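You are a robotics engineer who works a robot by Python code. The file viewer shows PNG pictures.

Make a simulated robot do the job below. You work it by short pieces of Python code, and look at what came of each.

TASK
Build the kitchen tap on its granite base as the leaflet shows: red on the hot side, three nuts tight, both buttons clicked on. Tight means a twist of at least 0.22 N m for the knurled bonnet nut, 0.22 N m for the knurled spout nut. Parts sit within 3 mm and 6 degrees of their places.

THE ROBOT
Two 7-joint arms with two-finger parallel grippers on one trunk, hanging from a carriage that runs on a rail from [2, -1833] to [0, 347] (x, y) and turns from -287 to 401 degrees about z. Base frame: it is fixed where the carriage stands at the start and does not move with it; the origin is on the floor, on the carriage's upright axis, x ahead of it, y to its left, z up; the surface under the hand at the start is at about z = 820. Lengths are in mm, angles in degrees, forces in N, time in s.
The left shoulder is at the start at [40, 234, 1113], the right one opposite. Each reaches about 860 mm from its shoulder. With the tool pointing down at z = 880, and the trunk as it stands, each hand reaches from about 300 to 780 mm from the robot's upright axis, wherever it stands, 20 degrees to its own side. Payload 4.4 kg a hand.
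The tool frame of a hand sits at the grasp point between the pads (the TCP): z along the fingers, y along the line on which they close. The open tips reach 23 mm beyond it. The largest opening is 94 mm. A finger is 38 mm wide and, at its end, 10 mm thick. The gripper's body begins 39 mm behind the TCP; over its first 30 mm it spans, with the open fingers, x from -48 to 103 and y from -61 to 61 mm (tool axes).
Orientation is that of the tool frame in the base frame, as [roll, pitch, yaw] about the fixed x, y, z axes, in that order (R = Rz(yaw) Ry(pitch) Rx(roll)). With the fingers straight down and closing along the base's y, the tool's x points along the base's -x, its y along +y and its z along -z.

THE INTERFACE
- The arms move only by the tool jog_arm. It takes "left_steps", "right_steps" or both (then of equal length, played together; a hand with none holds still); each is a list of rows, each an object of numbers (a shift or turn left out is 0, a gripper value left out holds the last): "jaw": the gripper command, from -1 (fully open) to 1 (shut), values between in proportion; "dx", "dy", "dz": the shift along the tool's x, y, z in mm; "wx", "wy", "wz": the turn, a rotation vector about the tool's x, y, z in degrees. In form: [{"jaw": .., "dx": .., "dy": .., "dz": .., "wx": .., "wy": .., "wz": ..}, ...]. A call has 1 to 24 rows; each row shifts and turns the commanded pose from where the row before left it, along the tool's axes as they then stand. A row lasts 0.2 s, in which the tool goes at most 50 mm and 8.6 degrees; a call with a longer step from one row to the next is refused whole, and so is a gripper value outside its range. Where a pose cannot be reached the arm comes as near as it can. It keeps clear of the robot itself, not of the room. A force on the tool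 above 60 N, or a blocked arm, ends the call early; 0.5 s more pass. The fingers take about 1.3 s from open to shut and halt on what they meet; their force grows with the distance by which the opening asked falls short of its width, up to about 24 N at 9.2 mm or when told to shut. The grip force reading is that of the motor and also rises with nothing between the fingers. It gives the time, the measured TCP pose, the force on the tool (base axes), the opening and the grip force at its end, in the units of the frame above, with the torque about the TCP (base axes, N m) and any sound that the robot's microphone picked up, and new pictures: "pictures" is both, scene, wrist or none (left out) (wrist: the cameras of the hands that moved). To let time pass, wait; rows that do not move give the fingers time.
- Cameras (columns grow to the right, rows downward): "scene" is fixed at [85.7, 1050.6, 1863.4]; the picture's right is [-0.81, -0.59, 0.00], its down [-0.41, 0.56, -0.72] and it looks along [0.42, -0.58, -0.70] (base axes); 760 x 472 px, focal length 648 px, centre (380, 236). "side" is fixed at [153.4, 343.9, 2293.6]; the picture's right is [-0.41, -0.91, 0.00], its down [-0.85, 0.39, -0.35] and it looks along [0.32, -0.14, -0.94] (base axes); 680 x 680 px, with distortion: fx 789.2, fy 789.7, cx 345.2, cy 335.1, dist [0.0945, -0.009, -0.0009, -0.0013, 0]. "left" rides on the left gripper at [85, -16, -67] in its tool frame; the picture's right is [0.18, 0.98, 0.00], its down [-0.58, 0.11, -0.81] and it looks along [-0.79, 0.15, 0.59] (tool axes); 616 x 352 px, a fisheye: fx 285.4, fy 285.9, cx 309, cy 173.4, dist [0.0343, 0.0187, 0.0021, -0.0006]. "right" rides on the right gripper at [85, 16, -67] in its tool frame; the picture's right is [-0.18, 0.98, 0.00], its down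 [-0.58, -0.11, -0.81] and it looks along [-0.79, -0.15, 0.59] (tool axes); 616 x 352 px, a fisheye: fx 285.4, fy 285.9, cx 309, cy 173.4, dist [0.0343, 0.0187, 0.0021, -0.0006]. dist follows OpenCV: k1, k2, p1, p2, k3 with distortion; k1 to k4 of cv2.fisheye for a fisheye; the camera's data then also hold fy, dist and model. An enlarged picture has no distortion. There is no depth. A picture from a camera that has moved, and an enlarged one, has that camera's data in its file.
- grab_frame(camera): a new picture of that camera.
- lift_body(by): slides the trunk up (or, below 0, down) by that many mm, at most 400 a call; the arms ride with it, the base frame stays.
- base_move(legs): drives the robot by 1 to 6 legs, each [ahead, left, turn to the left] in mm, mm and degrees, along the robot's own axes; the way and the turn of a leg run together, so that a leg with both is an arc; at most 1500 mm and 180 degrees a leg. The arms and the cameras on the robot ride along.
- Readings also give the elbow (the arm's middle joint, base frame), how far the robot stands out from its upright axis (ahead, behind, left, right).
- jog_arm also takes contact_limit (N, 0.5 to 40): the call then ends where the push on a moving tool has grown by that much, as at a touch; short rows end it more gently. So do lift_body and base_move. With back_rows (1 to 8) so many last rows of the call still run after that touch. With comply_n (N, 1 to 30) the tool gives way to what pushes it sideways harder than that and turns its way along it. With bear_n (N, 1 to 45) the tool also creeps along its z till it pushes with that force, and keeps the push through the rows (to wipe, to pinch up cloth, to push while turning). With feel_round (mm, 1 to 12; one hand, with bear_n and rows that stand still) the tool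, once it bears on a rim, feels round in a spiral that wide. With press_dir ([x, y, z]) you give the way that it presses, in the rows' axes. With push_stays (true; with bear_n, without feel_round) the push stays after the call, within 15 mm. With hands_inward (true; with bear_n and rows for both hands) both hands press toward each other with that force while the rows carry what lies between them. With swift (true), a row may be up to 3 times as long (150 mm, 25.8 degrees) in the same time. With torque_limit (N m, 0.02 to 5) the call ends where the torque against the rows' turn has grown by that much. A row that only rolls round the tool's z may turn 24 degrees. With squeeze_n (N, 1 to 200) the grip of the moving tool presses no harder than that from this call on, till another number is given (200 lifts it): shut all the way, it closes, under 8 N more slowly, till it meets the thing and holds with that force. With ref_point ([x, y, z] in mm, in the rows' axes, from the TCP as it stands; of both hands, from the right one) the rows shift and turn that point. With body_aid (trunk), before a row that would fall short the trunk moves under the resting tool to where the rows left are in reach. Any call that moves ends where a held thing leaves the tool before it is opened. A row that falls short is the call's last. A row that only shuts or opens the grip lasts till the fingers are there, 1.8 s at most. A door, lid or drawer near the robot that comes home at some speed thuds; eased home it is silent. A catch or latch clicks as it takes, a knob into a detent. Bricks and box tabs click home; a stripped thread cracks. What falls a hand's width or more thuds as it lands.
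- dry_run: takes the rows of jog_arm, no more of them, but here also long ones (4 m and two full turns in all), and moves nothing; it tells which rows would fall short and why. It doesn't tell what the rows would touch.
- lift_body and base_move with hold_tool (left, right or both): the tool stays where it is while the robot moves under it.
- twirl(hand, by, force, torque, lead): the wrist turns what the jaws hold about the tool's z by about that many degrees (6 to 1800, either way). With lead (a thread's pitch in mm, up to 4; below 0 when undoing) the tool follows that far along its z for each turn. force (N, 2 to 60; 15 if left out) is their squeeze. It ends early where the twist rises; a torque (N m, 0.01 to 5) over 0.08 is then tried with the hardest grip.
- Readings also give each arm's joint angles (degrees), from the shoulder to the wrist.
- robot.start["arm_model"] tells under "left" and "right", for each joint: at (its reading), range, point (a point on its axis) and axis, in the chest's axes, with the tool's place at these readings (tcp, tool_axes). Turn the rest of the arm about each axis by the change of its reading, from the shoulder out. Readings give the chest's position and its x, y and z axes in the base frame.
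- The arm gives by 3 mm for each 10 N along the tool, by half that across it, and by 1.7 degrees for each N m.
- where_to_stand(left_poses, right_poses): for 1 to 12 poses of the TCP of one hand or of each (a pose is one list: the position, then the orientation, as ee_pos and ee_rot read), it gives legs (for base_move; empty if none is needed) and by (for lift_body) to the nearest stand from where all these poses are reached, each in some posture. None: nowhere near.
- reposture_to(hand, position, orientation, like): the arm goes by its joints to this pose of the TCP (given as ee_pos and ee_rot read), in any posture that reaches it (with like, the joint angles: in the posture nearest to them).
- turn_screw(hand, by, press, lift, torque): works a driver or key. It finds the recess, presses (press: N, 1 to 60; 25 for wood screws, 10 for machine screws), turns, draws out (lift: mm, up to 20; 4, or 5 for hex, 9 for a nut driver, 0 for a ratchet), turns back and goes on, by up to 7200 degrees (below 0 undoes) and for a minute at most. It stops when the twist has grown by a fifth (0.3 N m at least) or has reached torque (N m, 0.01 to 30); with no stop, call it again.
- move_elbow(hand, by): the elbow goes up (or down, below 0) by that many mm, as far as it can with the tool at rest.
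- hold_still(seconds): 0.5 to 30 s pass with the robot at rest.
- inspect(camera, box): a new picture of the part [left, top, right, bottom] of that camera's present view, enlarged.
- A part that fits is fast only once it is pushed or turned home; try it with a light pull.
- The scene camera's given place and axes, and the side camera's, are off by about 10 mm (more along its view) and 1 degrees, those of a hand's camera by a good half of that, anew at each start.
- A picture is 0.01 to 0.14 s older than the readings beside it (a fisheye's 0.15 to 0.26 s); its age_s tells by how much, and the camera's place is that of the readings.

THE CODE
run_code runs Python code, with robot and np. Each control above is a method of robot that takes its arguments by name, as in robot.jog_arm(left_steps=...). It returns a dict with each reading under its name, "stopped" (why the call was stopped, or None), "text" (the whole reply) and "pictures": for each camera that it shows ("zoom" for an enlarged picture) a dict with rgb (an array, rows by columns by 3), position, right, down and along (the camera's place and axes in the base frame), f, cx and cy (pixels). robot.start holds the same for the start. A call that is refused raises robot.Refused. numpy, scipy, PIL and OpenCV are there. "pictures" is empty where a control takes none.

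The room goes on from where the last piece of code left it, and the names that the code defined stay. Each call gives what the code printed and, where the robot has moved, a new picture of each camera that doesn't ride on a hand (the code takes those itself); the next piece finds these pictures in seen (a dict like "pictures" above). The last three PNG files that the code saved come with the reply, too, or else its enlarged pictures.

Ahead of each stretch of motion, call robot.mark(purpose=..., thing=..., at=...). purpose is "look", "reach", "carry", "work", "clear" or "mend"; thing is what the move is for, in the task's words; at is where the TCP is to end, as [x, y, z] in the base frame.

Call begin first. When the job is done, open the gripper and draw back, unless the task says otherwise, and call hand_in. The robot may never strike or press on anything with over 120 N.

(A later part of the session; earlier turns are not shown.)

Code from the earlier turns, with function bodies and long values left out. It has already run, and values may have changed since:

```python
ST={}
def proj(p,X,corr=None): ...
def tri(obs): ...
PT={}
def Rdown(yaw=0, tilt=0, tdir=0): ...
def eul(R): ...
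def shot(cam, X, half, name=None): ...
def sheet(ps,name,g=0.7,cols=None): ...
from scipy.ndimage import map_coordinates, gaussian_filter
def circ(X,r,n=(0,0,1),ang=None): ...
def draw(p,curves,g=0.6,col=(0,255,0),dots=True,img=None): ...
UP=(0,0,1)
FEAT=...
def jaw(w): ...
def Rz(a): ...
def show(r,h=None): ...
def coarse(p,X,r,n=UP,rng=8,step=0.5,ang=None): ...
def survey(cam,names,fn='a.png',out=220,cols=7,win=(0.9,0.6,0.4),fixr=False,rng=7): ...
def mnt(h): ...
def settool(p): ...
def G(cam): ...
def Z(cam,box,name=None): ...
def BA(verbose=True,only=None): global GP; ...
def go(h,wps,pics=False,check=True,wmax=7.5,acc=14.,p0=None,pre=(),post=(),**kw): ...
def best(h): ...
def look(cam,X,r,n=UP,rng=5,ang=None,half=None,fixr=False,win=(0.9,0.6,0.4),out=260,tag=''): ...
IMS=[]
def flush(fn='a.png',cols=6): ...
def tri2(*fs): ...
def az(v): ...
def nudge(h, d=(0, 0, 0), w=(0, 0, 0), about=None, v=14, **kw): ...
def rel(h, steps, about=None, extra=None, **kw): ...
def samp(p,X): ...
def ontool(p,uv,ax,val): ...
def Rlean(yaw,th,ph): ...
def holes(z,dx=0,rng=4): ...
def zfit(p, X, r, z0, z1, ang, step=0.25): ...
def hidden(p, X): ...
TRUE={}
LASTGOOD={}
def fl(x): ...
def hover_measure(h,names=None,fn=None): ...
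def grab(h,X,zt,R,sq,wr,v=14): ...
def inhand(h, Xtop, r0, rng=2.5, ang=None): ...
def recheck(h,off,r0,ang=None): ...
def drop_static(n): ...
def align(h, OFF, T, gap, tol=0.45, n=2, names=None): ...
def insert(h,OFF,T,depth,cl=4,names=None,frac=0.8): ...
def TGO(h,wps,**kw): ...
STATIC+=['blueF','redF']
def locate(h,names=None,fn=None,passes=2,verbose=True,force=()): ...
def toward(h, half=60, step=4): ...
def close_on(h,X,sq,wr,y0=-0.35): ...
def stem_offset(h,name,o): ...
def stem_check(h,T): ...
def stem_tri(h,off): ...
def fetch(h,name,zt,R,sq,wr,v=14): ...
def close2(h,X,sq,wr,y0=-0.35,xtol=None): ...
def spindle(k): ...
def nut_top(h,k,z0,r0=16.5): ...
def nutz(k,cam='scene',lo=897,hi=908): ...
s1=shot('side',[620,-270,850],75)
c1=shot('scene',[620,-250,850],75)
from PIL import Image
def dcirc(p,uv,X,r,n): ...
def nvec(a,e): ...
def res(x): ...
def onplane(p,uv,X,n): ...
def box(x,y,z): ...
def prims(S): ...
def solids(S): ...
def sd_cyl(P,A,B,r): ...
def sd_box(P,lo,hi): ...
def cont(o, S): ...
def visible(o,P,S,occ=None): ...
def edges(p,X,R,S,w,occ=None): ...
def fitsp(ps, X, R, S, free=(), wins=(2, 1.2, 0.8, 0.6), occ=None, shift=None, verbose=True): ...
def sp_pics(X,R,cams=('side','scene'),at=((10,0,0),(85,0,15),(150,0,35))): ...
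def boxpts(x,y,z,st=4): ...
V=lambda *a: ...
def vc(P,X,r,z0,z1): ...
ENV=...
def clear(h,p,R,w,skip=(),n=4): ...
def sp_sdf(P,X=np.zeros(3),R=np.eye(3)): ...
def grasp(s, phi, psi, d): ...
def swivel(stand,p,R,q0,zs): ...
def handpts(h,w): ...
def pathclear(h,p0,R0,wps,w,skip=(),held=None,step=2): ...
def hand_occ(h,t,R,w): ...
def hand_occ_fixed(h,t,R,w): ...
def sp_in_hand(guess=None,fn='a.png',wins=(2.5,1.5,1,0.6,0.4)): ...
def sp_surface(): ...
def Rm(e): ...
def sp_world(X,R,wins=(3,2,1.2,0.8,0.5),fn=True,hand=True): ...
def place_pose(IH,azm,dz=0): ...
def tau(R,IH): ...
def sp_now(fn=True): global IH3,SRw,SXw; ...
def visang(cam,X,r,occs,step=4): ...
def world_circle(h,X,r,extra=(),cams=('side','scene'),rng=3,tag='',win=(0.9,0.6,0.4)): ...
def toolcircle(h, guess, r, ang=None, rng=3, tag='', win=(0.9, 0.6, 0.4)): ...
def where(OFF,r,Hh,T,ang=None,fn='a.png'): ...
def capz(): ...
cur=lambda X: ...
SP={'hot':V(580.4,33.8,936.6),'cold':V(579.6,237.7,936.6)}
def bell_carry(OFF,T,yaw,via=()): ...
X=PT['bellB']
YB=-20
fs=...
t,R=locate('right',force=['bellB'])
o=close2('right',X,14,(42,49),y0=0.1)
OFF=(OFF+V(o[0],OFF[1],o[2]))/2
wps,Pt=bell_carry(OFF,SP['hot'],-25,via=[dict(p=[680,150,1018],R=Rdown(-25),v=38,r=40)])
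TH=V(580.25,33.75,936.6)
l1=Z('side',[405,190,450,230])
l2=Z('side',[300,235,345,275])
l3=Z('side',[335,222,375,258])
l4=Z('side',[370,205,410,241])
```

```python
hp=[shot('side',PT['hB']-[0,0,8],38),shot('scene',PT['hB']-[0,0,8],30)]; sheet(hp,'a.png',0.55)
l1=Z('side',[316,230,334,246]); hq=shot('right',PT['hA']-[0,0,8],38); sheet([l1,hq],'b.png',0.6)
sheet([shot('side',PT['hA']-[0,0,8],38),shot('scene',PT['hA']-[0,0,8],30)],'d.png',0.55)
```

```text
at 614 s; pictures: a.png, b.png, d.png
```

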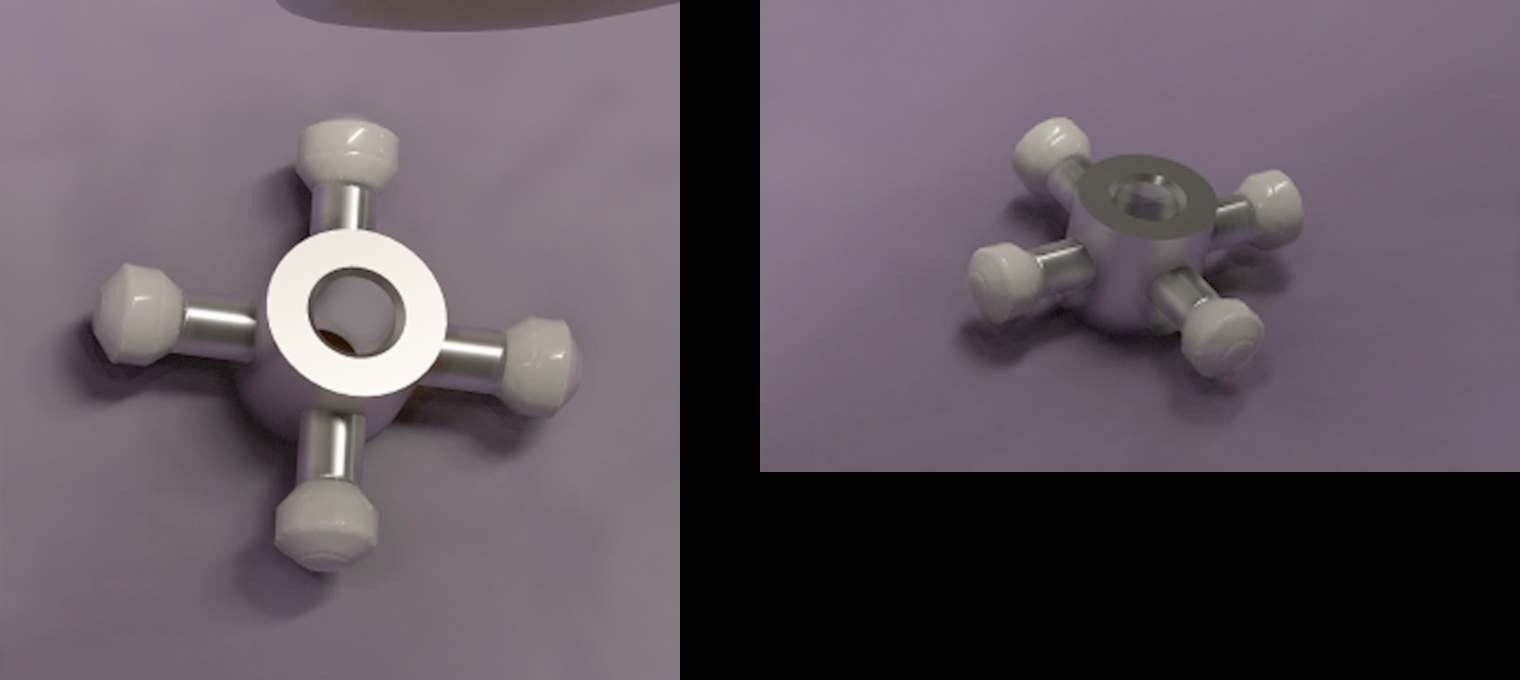

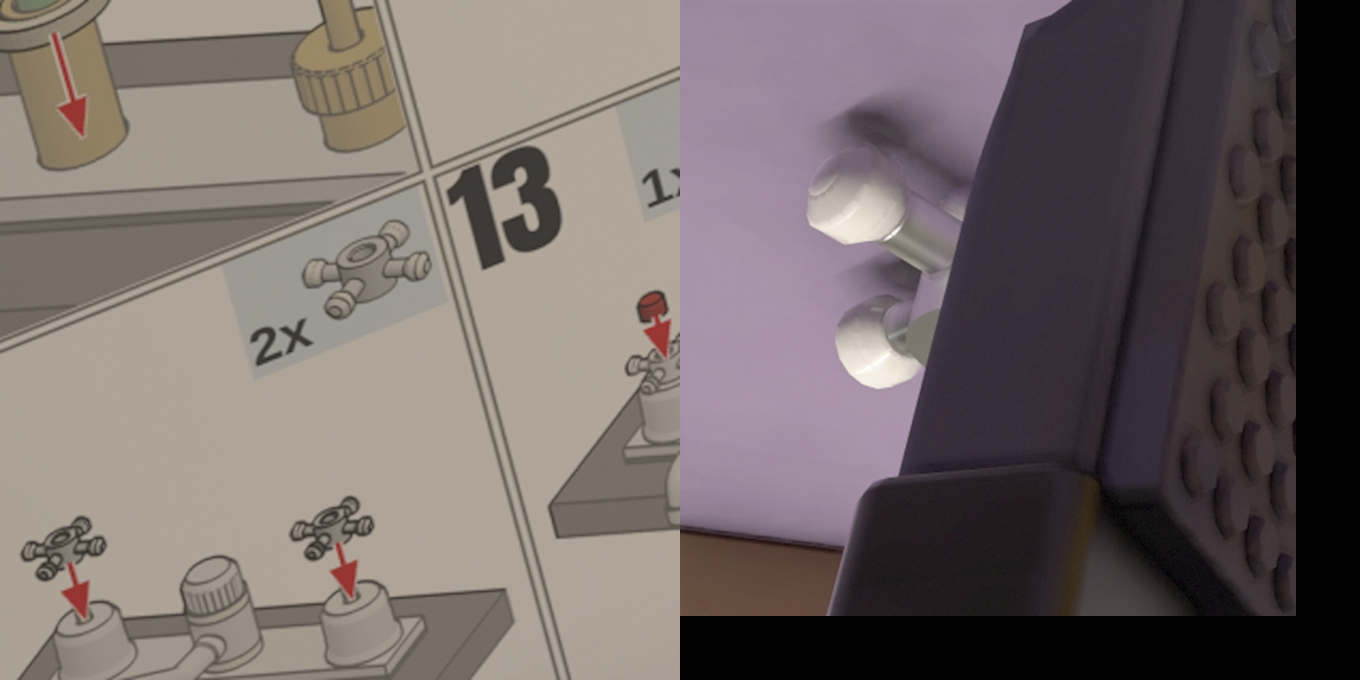

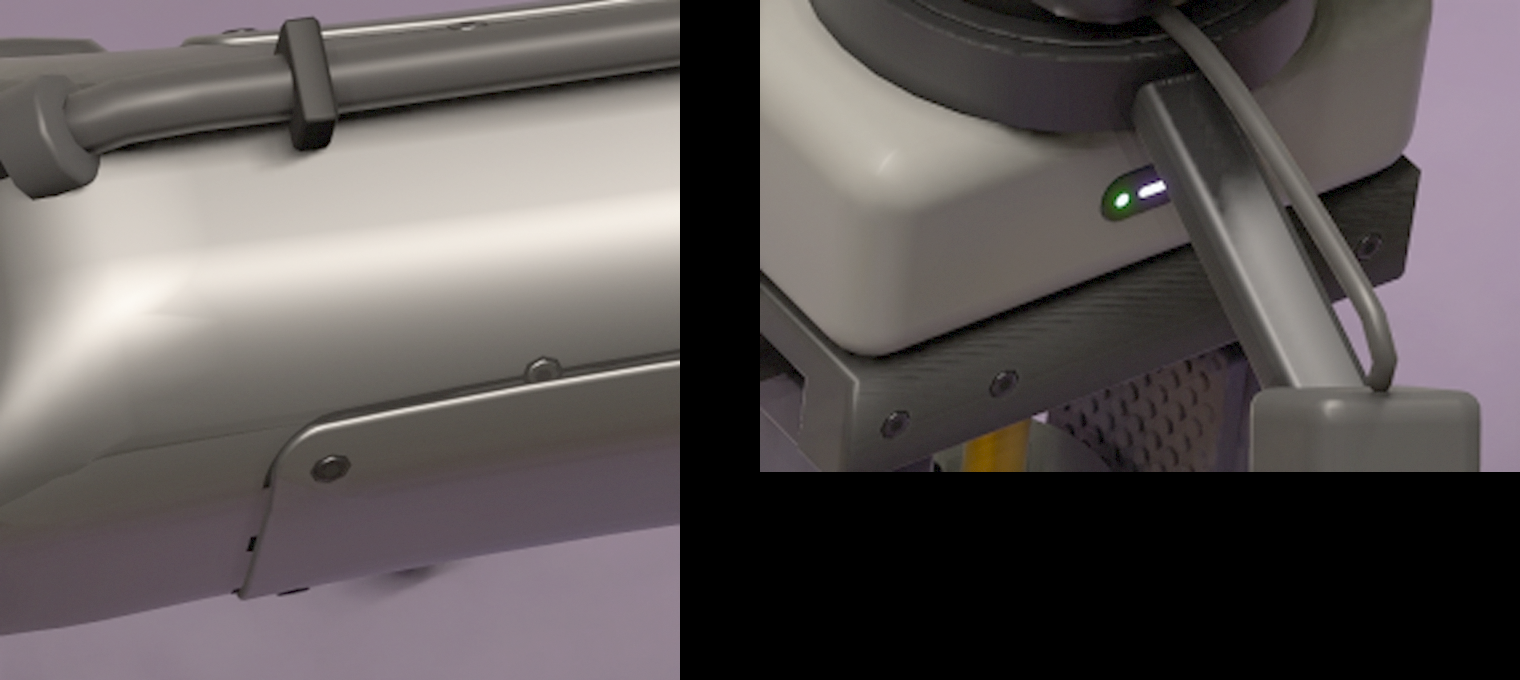

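```python
ks=[tri([(hp[0],a_),(hp[1],b_)]) for a_,b_ in[((347,156),(292,157)),((540,367),(510,210)),((326,523),(463,337)),((138,314),(246,282))]]
for k,e in ks: d=k-PT['hB']; print(d,e,np.hypot(*d[:2]),np.degrees(np.arctan2(d[1],d[0]))%90)
from scipy import ndimage as ndi
def knobs(p,X,zk=-6.5,rk=24.0,img=None):
    # yaw of the cross (mod 90): where the whitish knobs lie on their ring
    f=p['rgb'].astype(float); w=f.min(-1)-1.5*np.maximum(f[...,2]-f[...,1],0); a=np.arange(0,360,1.); sc=np.zeros(len(a))
    for dr in(-2,0,2):
        uv=proj(p,circ(V(*X)+[0,0,zk],rk+dr,UP,a)); sc+=map_coordinates(w,[uv[:,1]-.5,uv[:,0]-.5],order=1,mode='nearest')
    P=circ(V(*X),rk,UP,a)-X; an=np.arctan2(P[:,1],P[:,0]); sc=np.clip((sc-np.percentile(sc,40))/(np.percentile(sc,88)-np.percentile(sc,40)),0,1)
    return np.degrees(np.angle((sc*np.exp(4j*an)).sum()))/4
print('hB',knobs(hp[0],PT['hB']),knobs(hp[1],PT['hB']),knobs(s1,PT['hB']),knobs(c1,PT['hB']),'hA',knobs(s1,PT['hA']),knobs(c1,PT['hA']))
```

```text
[ 21.09 -13.1   -9.93] [0.06 0.06] 24.829437700967418 58.16000749465756
[-13.21 -21.24  -9.89] [0.02 0.02] 25.008652718670266 58.120655809244326
[-20.83  12.95  -9.84] [0.3 0.3] 24.525036837875632 58.122590775351654
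[12.82 20.95 -9.61] [0.23 0.23] 24.561374370161563 58.52338659831571
hB -31.500394336735024 -31.28193263598008 -29.241045913602726 -29.818067832378805 hA 21.57211046738474 -2.293655491454727
at 614 s; pictures: none, as the robot has not moved
```

```python
t,R=TRUE['right']; robot.mark(purpose='clear',thing='bell cover',at=fl([t[0],t[1],980]))
r=show(robot.jog_arm(right_steps=[{'jaw':jaw(62)}]),'right')
ENV['hot']=lambda P:np.minimum(vc(P,PT['hot'],24,860,909),vc(P,PT['hot'],4.5,860,937))
X=PT['hA']; YH=-29
wps=[dict(p=[t[0],t[1],988],R=R,v=32,r=22),dict(p=[X[0]-5,X[1]+10,965],R=Rdown(YH),v=40,r=50),dict(p=[X[0],X[1],878],R=Rdown(YH),v=24)]
print(pathclear('right',t,R,wps,62,step=1),clear('right',V(X[0],X[1],848.5),Rdown(YH),62))
robot.mark(purpose='reach',thing='cross handle',at=fl([X[0],X[1],848.5]))
r=TGO('right',wps); print(ST['right_elbow'])
IMS.clear(); t,R=locate('right',force=['hA'],fn=True); print('handle in tool',R.T@(X-t))
fs=[look(c,V(580.6,33.9,908.9),18.98,rng=2,ang=a_,tag='hotbell') for c,a_ in(('side',np.arange(40,320,4)),('scene',np.r_[-20:260:4]))]; print(tri2(*fs),[f['r'] for f in fs]); flush('a.png')
ph=shot('right',X-[0,0,8],38); ya=knobs(ph,X,zk=-9.8,rk=24.7); print('yaw',ya)
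def kn(X,y): return [circ(X+[0,0,-9.8]+Rz(y+90*k)@V(25.3,0,0),5.8,Rz(y+90*k)@V(1,0,0),np.arange(0,360,12)) for k in range(4)]
Image.fromarray(draw(ph,kn(X,ya),g=.55)).save('b.png')
```

```text
t 615.2 right pos [581.   34.5 906.6] rot [179.9   0.1 155.2] F [-0.2 -0.5 -0.7] T [0.02 0.02 0.05] w 62.4 gf 0.0 q [ 94.  67. -94. 112.  91. -89.  99.]
  >> ["right joints allow a turn about the tool's z of: [70.0, -270.0]"]
(12, [((6.5, 0), ('finger', 'hot')), ((10.6, 0), ('housing', 'hot')), ((13.2, 12), ('finger', 'hA')), ((17.5, 0), ('finger', 'plate')), ((31.2, 2), ('finger', 'mid')), ((33.0, 12), ('finger', 'table'))]) [(2.0, 'finger', 'hA'), (3.5, 'finger', 'table'), (35.8, 'finger', 'granite'), (45.5, 'housing', 'hA')]
t 618.3 right pos [ 634.6 -116.3  875.8] rot [-179.7    0.1  150.9] F [-0.3  0.9  0.1] T [ 0.   -0.01 -0.04] w 62.4 gf 0.1 q [ 88.  82. -92. 102.  89. -86.  79.]
  >> ["right joints allow a turn about the tool's z of: [90.0, -250.0]"]
  rows 15 err [ 1.52  0.04 -2.2 ] [-0.31  0.06 -0.1 ] cam err [ 1.21  0.65 -1.77] [-0.23  0.17 -0.1 ]
[398.6, -342.9, 1060.5]
locate [ 634.21 -116.87  875.97] sd [0.2  0.23 0.26] vs reading [-0.39 -0.57  0.17] used ['hA', 'hB'] rms 0.81
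handle in tool [ 1.27  0.09 34.88]
(array([580.79,  33.96, 909.  ]), array([0., 0.])) [np.float64(18.998978527777123), np.float64(18.936936254462843)]
yaw -2.1736610743022178
at 618 s; pictures: scene, side, a.png, b.png
```

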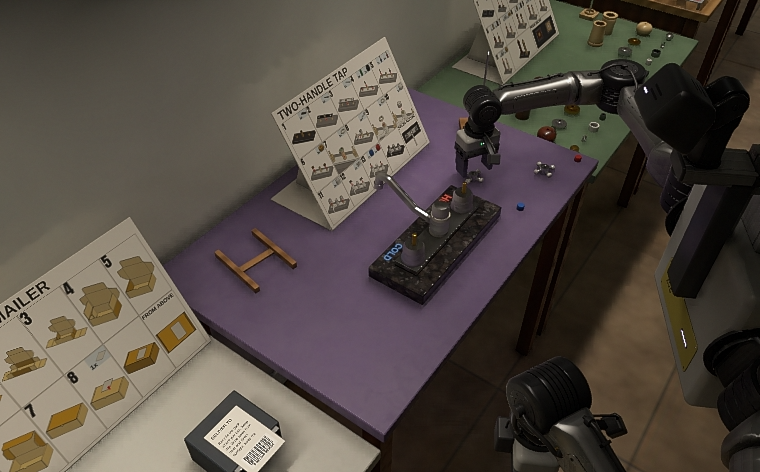

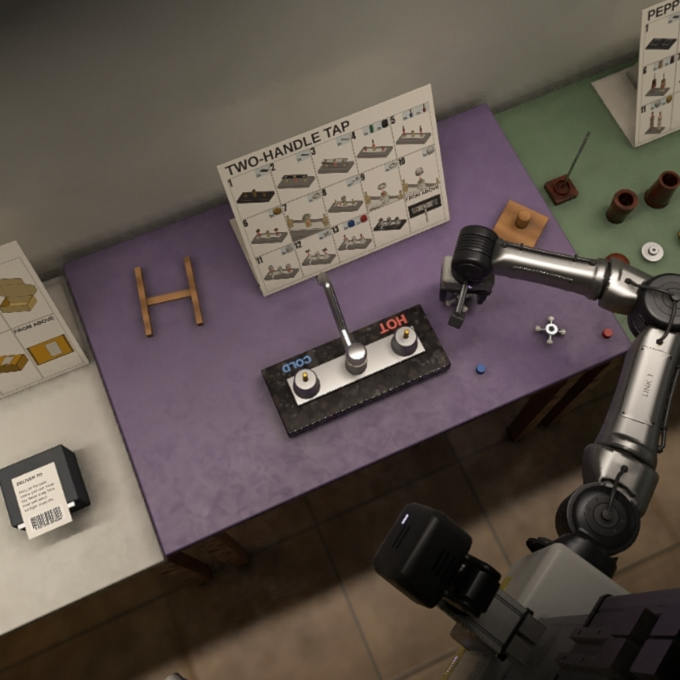

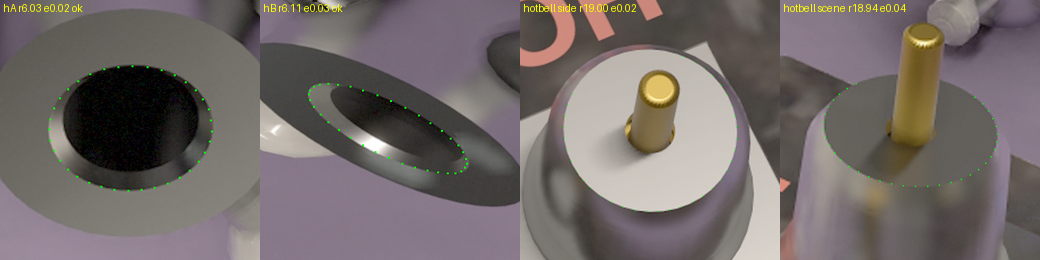

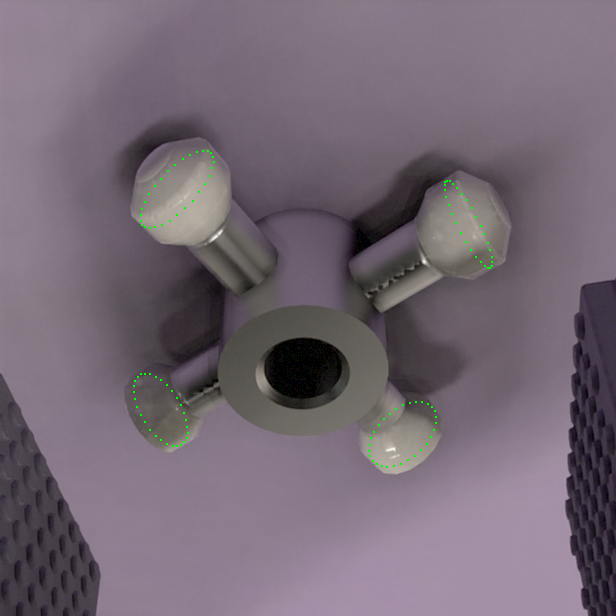

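```python
PT['hotbell']=tri2(*fs)[0]; FEAT['hotbell']=(18.98,(0,0,1)); STATIC.append('hotbell')
YH=ya-45
r=TGO('right',[dict(p=[X[0],X[1],865],R=Rdown(YH),v=8,r=5),dict(p=[X[0],X[1],848.8],R=Rdown(YH),v=9)],contact_limit=6)
t,R=locate('right',force=['hA']); o=R.T@(X-t); print('handle in tool',o)
ph=shot('right',X-[0,0,8],38); Image.fromarray(draw(ph,kn(X,ya),g=.55)).save('b.png')
```

```text
t 620.4 right pos [ 632.3 -116.3  850.3] rot [179.7  -0.1 132.9] F [ 0.4 -0.4  0.8] T [-0.01 -0.01 -0.03] w 62.4 gf 0.0 q [  91.   82. -100.  102.   88.  -82.   97.]
  >> ["right joints allow a turn about the tool's z of: [70.0, -270.0]"]
  rows 9 err [-0.78  0.04  1.5 ] [ 0.28 -0.15  0.07] cam err [-2.8   0.58  1.64] [ 0.22 -0.15  0.12]
locate [ 631.68 -117.46  850.31] sd [0.19 0.29 0.26] vs reading [-0.62 -1.16  0.01] used ['hA', 'hB', 'rbtn'] rms 0.61
handle in tool [-0.15  1.75  9.22]
at 620 s; pictures: scene, side, b.png
```

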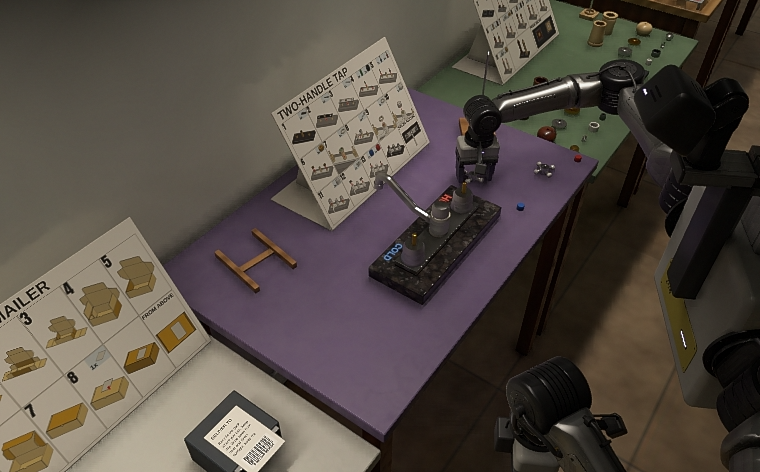

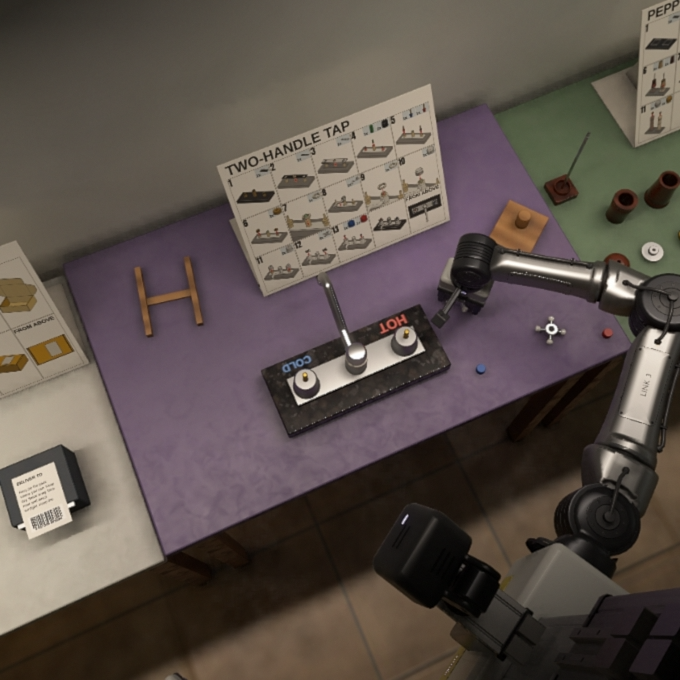

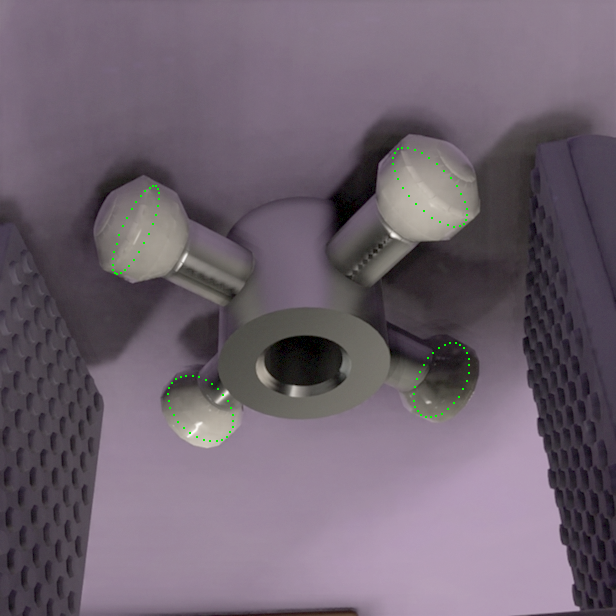

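```python
r=show(robot.jog_arm(right_steps=[dict(dy=1.2,dz=1.8),{'jaw':1},{},{}],squeeze_n=14),'right'); assert 41<r['right_grip_width']<49
IMS.clear(); OFF=toolcircle('right',[0,0,7.5],11.0,tag='hub',rng=2.5); o6=toolcircle('right',OFF,6.03,tag='hole',rng=1)
t,R=locate('right',names=['hB','rbtn','bbtn','cap']); print('expected z',t[2]-X[2]); flush('a.png')
ph=shot('right',t+R@(OFF+[0,0,8]),38); yb=knobs(ph,t+R@OFF,zk=-9.8,rk=24.7); print('yaw',yb,'hand yaw',eul(R)[2]-180); Image.fromarray(draw(ph,kn(t+R@OFF,yb),g=.55)).save('b.png')
```

```text
t 622.1 right pos [ 633.6 -114.5  847.4] rot [179.7  -0.1 132.9] F [0.  0.3 0.4] T [ 0.03 -0.06  0.01] w 46.1 gf 12.6 q [  91.   81. -100.  102.   88.  -81.   97.]
  >> ["right joints allow a turn about the tool's z of: [70.0, -270.0]"]
hub in tool [-0.23  0.12  7.35] r 11.02 e 0.025
hole in tool [0.32 0.16 6.85] r 6.07 e 0.022
locate [ 633.25 -115.8   848.57] sd [0.48 0.75 0.43] vs reading [-0.35 -1.3   1.17] used ['rbtn'] rms 0.7
expected z 7.479859043779356
yaw -0.7078302850302196 hand yaw -47.05241339025687
at 622 s; pictures: scene, side, a.png, b.png
```

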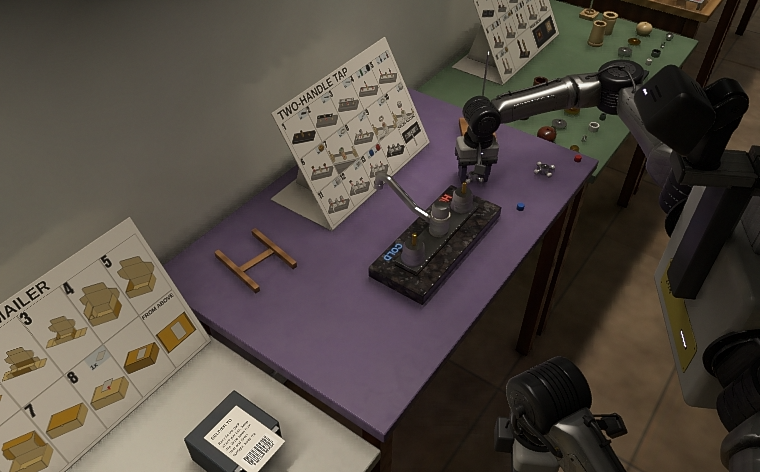

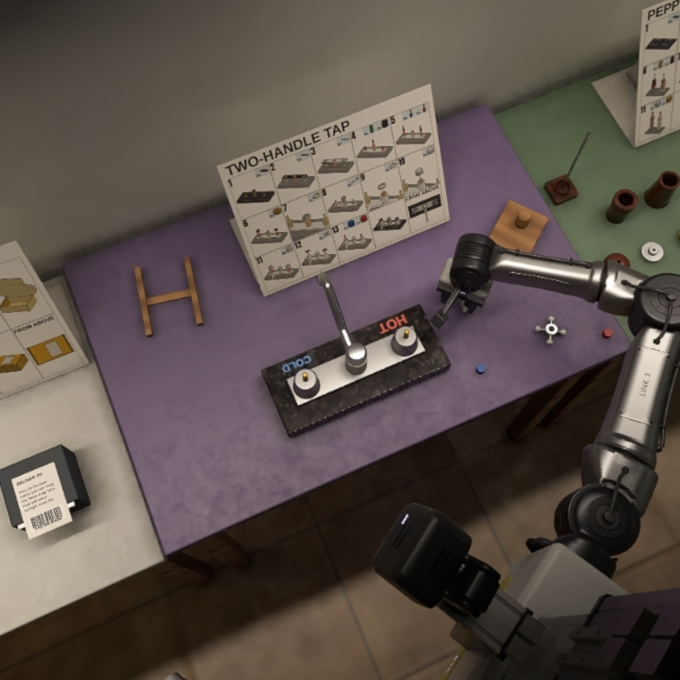

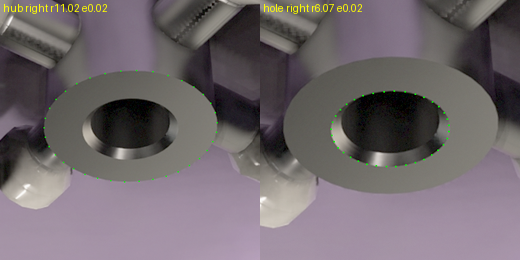

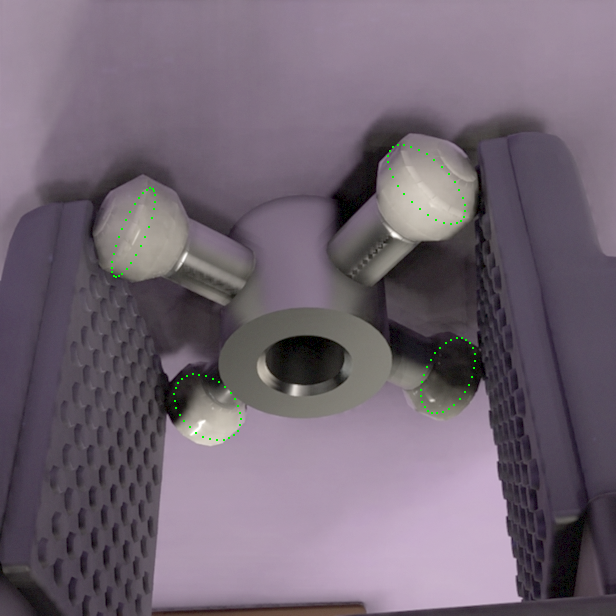

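```python
IMS.clear()
for n in('hot','cold'):
    fs=[look(c,SP[n],3.0,rng=0,win=(0.7,0.45,0.3),tag=n) for c in('side','scene')]; Y,e_=tri2(*fs); print(n,Y,e_,[round(f['r'],2) for f in fs],[f['X'] for f in fs]); SP[n+'2']=Y
flush('d.png')
drop_static('hA'); ENV.pop('hA',None)
OFF=V(-0.3,0.12,7.4); HH=19.1; OFFb=OFF+[0,0,HH]; T=SP['hot2'].copy(); assert np.linalg.norm(T-SP['hot'])<1.2
t,R=TRUE['right']; Rr=Rdown(-44.86); Pt=T+[0,0,7]-Rr@OFFb
wps=[dict(p=[t[0]-5,t[1]+10,965],R=Rr,v=36,r=55),dict(p=Pt+[0,0,22],R=Rr,v=34,r=16),dict(p=Pt,R=Rr,v=12)]
print(pathclear('right',t,R,wps,46,held=np.r_[circ(OFFb,11),circ(OFF+[0,0,15.6],30)],step=1))
robot.mark(purpose='carry',thing='cross handle',at=fl(Pt-[0,0,35]))
r=TGO('right',wps); IMS.clear(); o2=toolcircle('right',OFF,11.0,tag='hub',rng=1.5)
e=where(OFF,11.0,HH,T); print(list(LASTGOOD['right']))
sheet([shot('scene',T+[0,0,5],35),shot('right',T,40)],'b.png',0.55)
```

```text
hot [580.21  34.32 937.35] [0.22 0.22] [np.float64(3.01), np.float64(3.16)] [array([580.22,  34.11, 936.6 ]), array([580.85,  33.49, 936.6 ])]
cold [578.98 237.87 937.48] [0.28 0.28] [np.float64(3.25), np.float64(3.08)] [array([578.98, 237.74, 936.6 ]), array([579.75, 237.09, 936.6 ])]
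(12, [((0.0, 0), ('held', 'table')), ((3.4, 0), ('finger', 'table')), ((9.3, 12), ('held', 'hot')), ((21.0, 12), ('finger', 'hot')), ((28.6, 0), ('cam', 'hot')), ((43.5, 12), ('finger', 'mid'))])
t 625.2 right pos [579.7  34.1 971.3] rot [180.   -0.2 135.1] F [-0.6  0.  -0.5] T [0.02 0.02 0.04] w 46.1 gf 12.9 q [ 99.  66. -90. 111.  97. -96. 119.]
  >> ["right joints allow a turn about the tool's z of: [50.0, -290.0]"]
  rows 15 err [-0.22 -0.35  0.45] [ 0.14  0.14 -0.04] cam err [0.2  0.94 0.43] [ 0.1  -0.   -0.04]
hub in tool [-0.41  0.08  7.5 ] r 10.99 e 0.022
locate [580.3   34.01 971.52] sd [0.2  0.23 0.28] vs reading [ 0.6  -0.09  0.22] used ['hB', 'rbtn', 'bbtn', 'hotbell'] rms 0.36
   scene 36 [-0.2  -0.07  0.  ] 0.036
hand cam [ 0.36 -0.38  7.67] scene [ 0.01 -0.06  7.67]
['hB', 'rbtn', 'bbtn', 'hotbell']
at 625 s; pictures: scene, side, d.png, a.png, b.png
```

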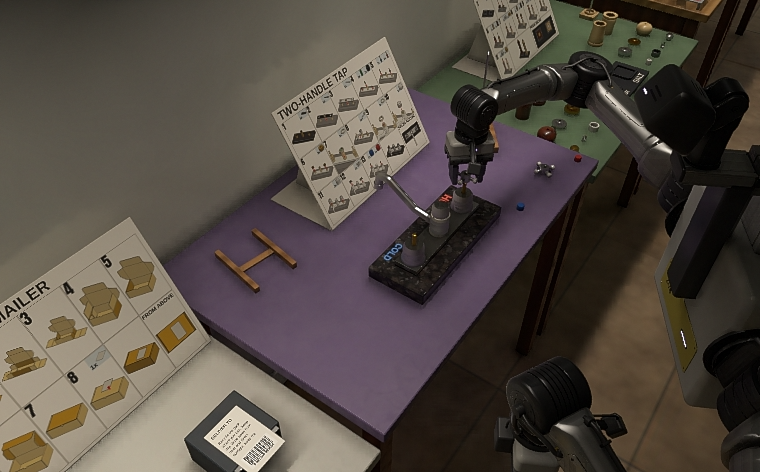

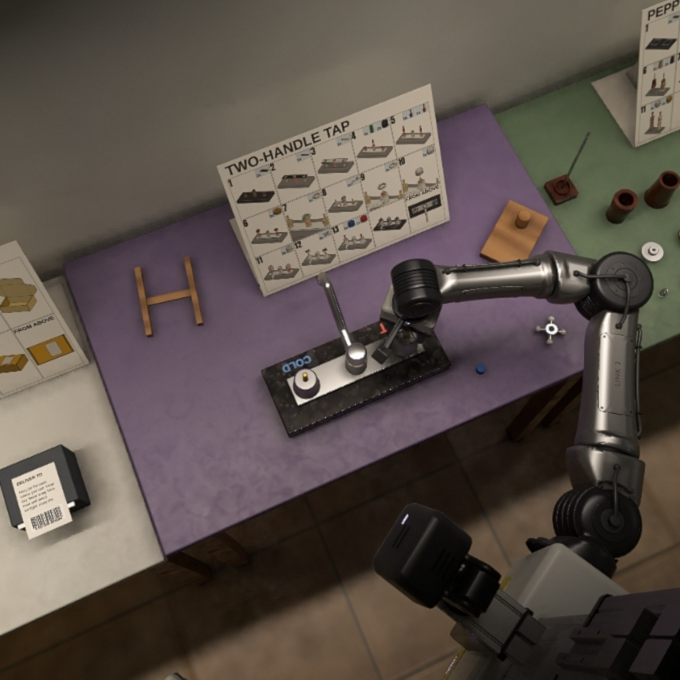

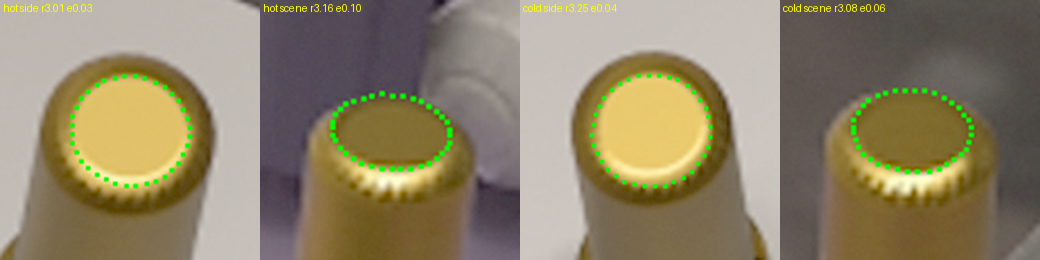

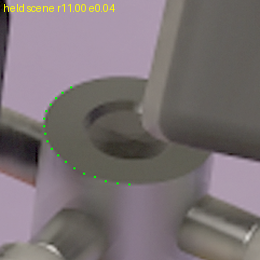

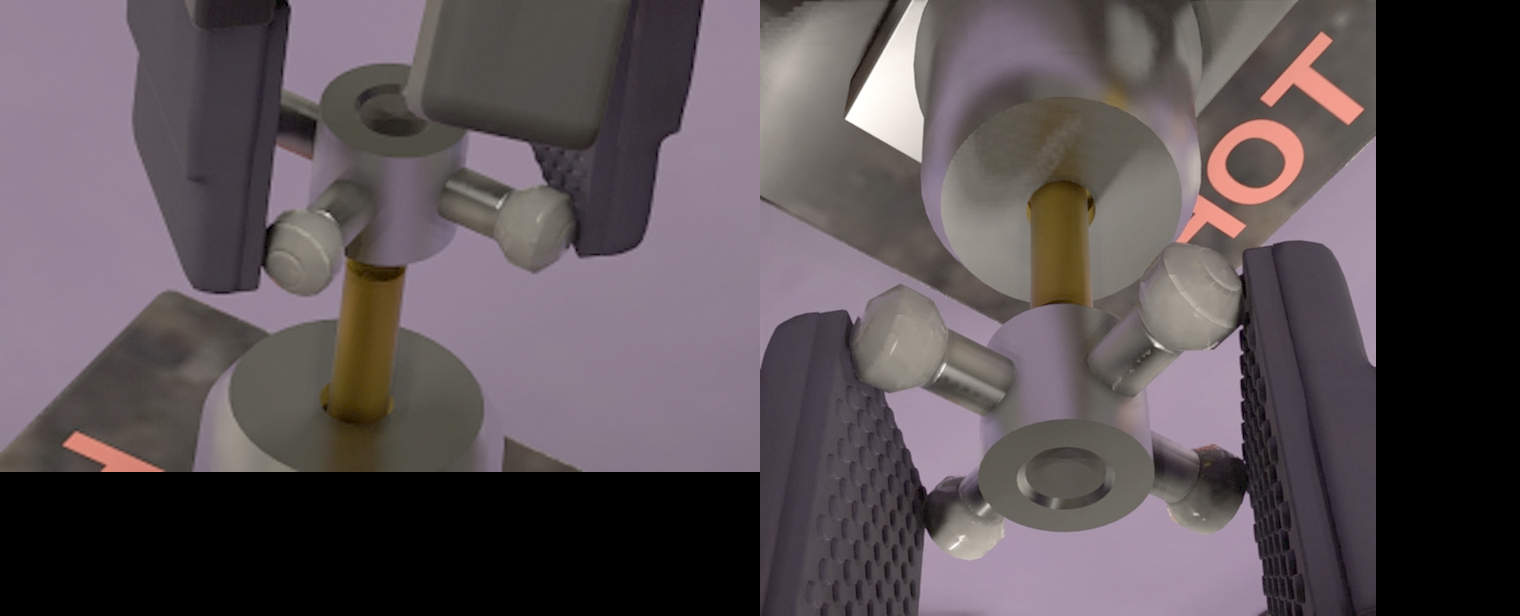

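```python
r=rel('right',[(-0.1,0.1,-4),(0,0,-4),(0,0,-4),(0,0,-5),(0,0,-5),(0,0,-5),(0,0,-4),(0,0,-3),(0,0,-2),(0,0,-1.3),{},{}],contact_limit=5)
IMS.clear(); o2=toolcircle('right',OFF,11.0,tag='hub',rng=1.5,ang=np.r_[50:131:4,230:311:4,140:221:4]-45)
e=where(OFF,11.0,HH,V(T[0],T[1],909))
sheet([shot('scene',T-[0,0,15],35),shot('right',T-[0,0,15],40)],'b.png',0.55)
```

```text
t 626.6 right pos [581.1  36.3 962.5] rot [-179.9   -0.2  135.1] F [-0.6 -0.5 -0.8] T [-0.02  0.   -0.01] w 46.1 gf 13.1 q [101.  66. -94. 111.  97. -95. 119.]
STOPPED stopped in row 4 (right hand): the force on the tool changed by as much as was asked; the commanded pose now lies on the row's line, as far along as the tool got
  >> ["right joints allow a turn about the tool's z of: [50.0, -290.0]", "stopped in row 4 (right hand): the force on the tool changed by as much as was asked; the commanded pose now lies on the row's line, as far along as the tool got"]
  err [ 1.16  1.17 28.2 ] [-0.04  0.03 -0.04]
hub in tool [-0.32  0.1   7.41] r 11.0 e 0.016
locate [580.59  34.69 961.74] sd [0.2  0.25 0.29] vs reading [-0.51 -1.61 -0.76] used ['rbtn', 'bbtn', 'hotbell'] rms 0.28
   scene 34 [-0.01 -0.43  0.  ] 0.033
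hand cam [ 0.64  0.29 26.24] scene [ 0.47  0.24 26.24]
at 627 s; pictures: scene, side, a.png, b.png
```

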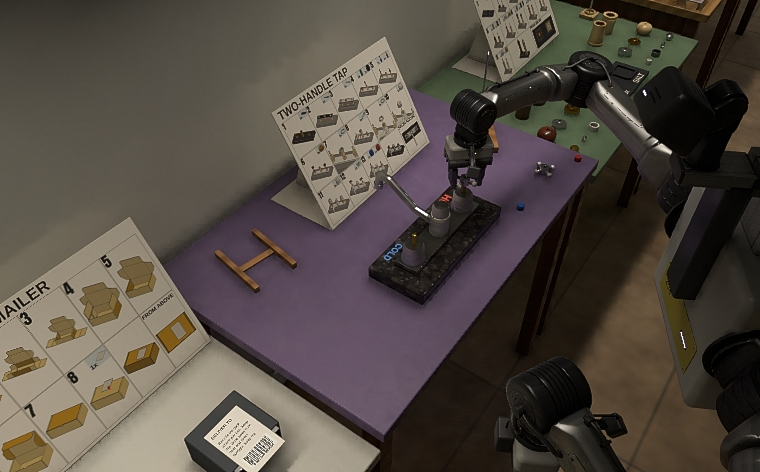

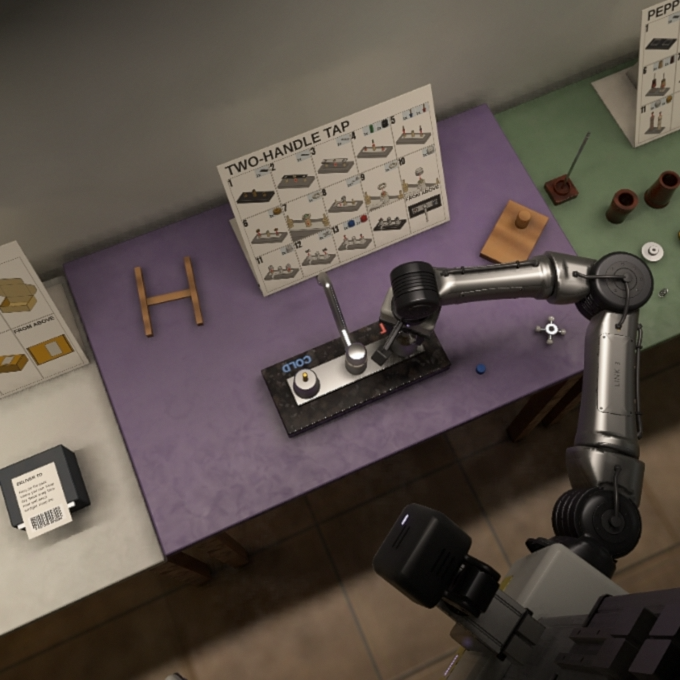

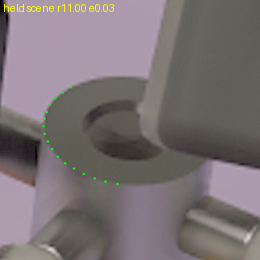

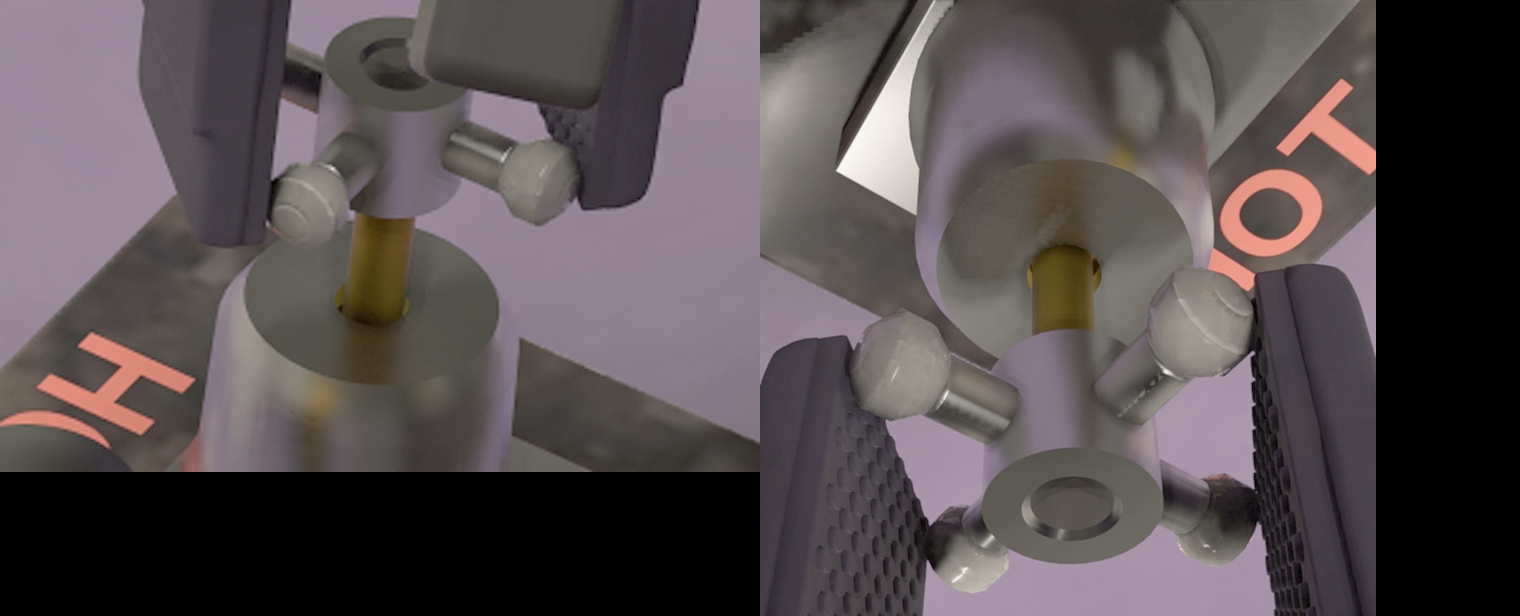

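```python
r=rel('right',[(-0.6,-0.5,-0.5),(0,0,-2),(0,0,-3),(0,0,-4),(0,0,-5),(0,0,-5),(0,0,-3.5),(0,0,-2.2),(0,0,-1.5),{},{}],contact_limit=6)
IMS.clear(); o2=toolcircle('right',OFF,11.0,tag='hub',rng=1.5,ang=np.r_[50:131:4,230:311:4,140:221:4]-45)
e=where(OFF,11.0,HH,V(T[0],T[1],909))
sheet([shot('scene',T-[0,0,15],35),shot('right',T-[0,0,15],40)],'b.png',0.55)
```

```text
t 628.9 right pos [579.6  34.8 934.4] rot [180.   -0.1 135.1] F [0.2 0.8 4. ] T [ 0.    0.   -0.01] w 46.1 gf 12.8 q [ 98.  67. -94. 112.  94. -92. 119.]
  >> ["right joints allow a turn about the tool's z of: [50.0, -290.0]"]
  err [-0.87 -0.82 -0.64] [-0.04 -0.03  0.02]
hub in tool [-0.29  0.1   7.36] r 11.01 e 0.019
locate [580.04  33.57 935.93] sd [0.21 0.32 0.34] vs reading [ 0.44 -1.23  1.53] used ['bbtn', 'hotbell'] rms 0.47
   scene 31 [-0.06 -0.39  0.  ] 0.036
hand cam [ 0.1  -0.85  0.43] scene [-0.12 -0.86  0.43]
at 629 s; pictures: scene, side, a.png, b.png
```

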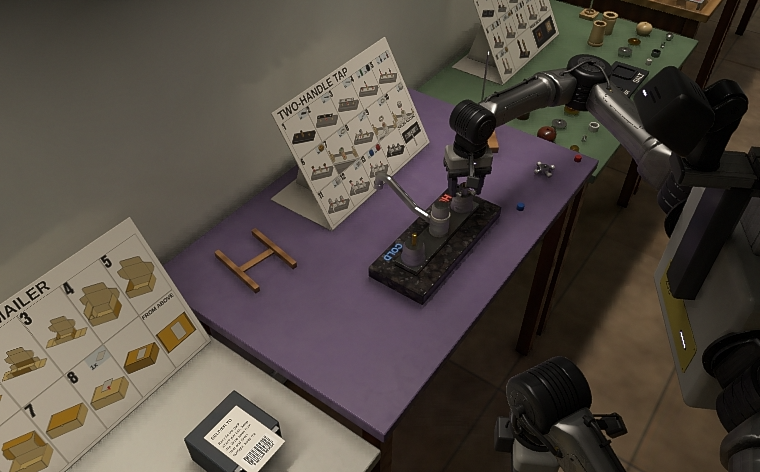

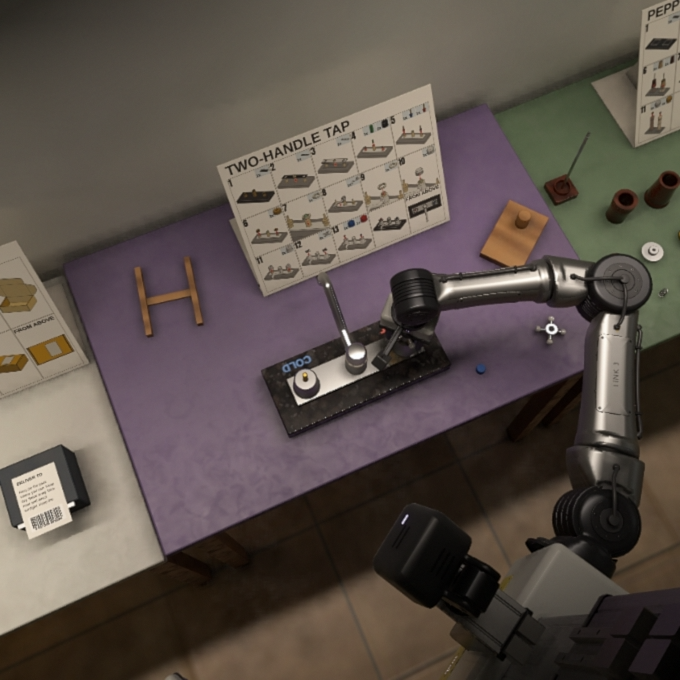

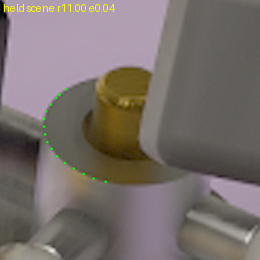

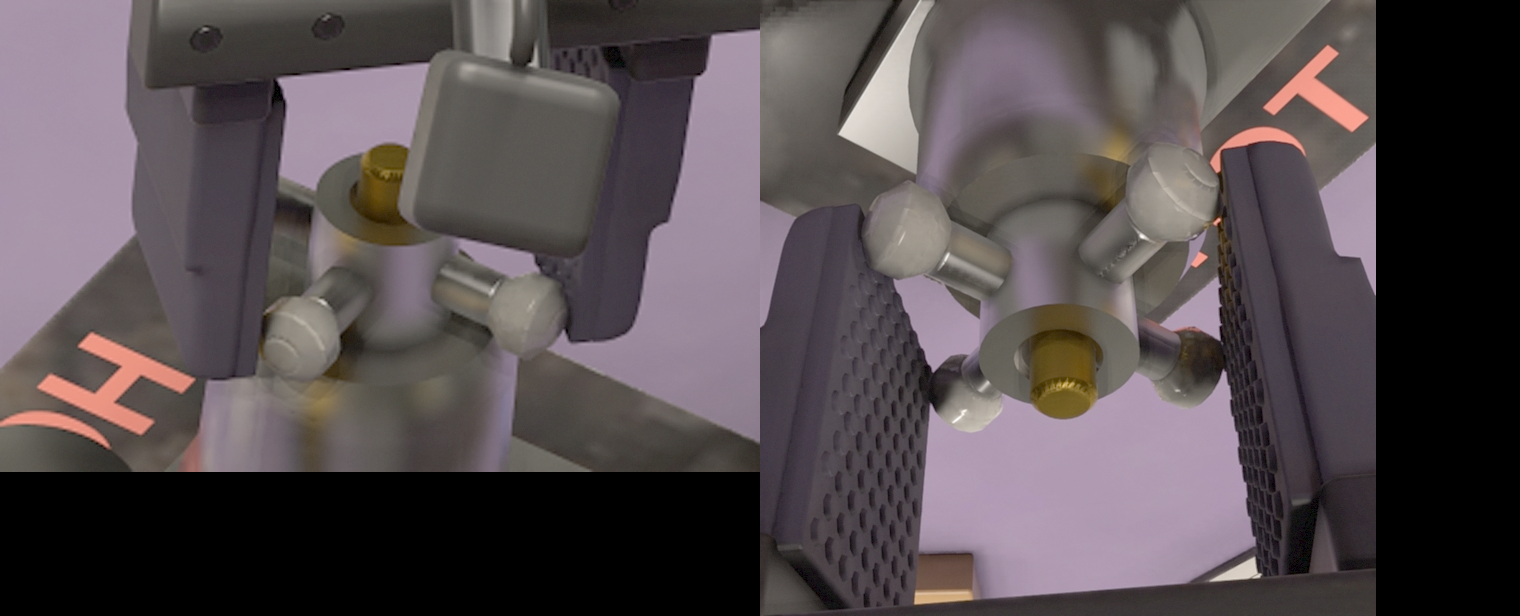

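```python
t,R=TRUE['right']; robot.mark(purpose='clear',thing='cross handle',at=fl([t[0],t[1],985]))
r=show(robot.jog_arm(right_steps=[{'jaw':jaw(62)}]),'right')
ENV['hot']=lambda P:np.minimum(np.minimum(vc(P,PT['hot'],24,860,909),vc(P,PT['hot'],4.5,860,937)),vc(P,PT['hot'],29.5,912,928.5))
X=PT['hB']; ya=-31.8; YH=ya-45
wps=[dict(p=[t[0],t[1],992],R=R,v=30,r=20),dict(p=[X[0]+10,X[1]+35,965],R=Rdown(YH),v=44,r=60),dict(p=[X[0],X[1],900],R=Rdown(YH),v=32,r=20),dict(p=[X[0],X[1],876],R=Rdown(YH),v=16)]
print(pathclear('right',t,R,wps,62,step=1))
robot.mark(purpose='reach',thing='cross handle',at=fl([X[0],X[1],848.5]))
r=TGO('right',wps); print(ST['right_elbow'])
STATIC[:]=[n for n in STATIC if n!='hotbell']
IMS.clear(); t,R=locate('right',force=['hB'],fn=True); print('handle in tool',R.T@(X-t))
fs=[look(c,V(580.2,33.8,928.3),11.0,rng=2,ang=a_,tag='hothandle') for c,a_ in(('side',np.arange(0,360,4)),('scene',np.r_[-20:260:4]))]; print(tri2(*fs),[f['r'] for f in fs]); flush('a.png')
PT['hothandle']=tri2(*fs)[0]; pa=shot('side',PT['hothandle']-[0,0,8],40); yy=knobs(pa,PT['hothandle'],zk=-9.8,rk=24.7); print('hot handle yaw',yy)
ph=shot('right',X-[0,0,8],38); sheet([draw(ph,kn(X,ya),g=.55),draw(pa,kn(PT['hothandle'],0.14),g=.55)],'b.png',1)
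```

```text
t 629.7 right pos [579.3  34.4 933.1] rot [-179.9   -0.1  135.1] F [1.1 0.1 0.2] T [0.02 0.01 0.01] w 62.0 gf 0.1 q [ 98.  67. -94. 112.  94. -92. 119.]
  >> ["right joints allow a turn about the tool's z of: [50.0, -290.0]"]
(14, [((1.5, 0), ('finger', 'hot')), ((11.2, 14), ('finger', 'hB')), ((31.0, 14), ('finger', 'table')), ((37.8, 0), ('finger', 'mid')), ((37.9, 0), ('housing', 'hot')), ((41.9, 1), ('finger', 'spout'))])
t 633.2 right pos [ 500.3 -246.3  875. ] rot [-179.7    0.1  103.1] F [0.4 0.  0.1] T [0.   0.02 0.01] w 62.0 gf 0.0 q [ 100.  111. -101.  122.   86.  -91.  116.]
  >> ["right joints allow a turn about the tool's z of: [50.0, -280.0]"]
  rows 17 err [-0.19  2.14 -1.  ] [-0.17  0.27 -0.1 ] cam err [-0.62  1.22  0.12] [-0.09  0.13 -0.14]
[229.9, -430.6, 1031.8]
locate [ 500.42 -249.04  875.81] sd [0.18 0.54 0.57] vs reading [ 0.12 -2.74  0.81] used ['hB'] rms 0.66
handle in tool [ 0.63  0.34 34.7 ]
(array([580.08,  33.57, 929.  ]), array([0.01, 0.01])) [np.float64(11.021313338410842), np.float64(10.959443674162976)]
hot handle yaw 0.7689792957746381
at 633 s; pictures: scene, side, a.png, b.png
```

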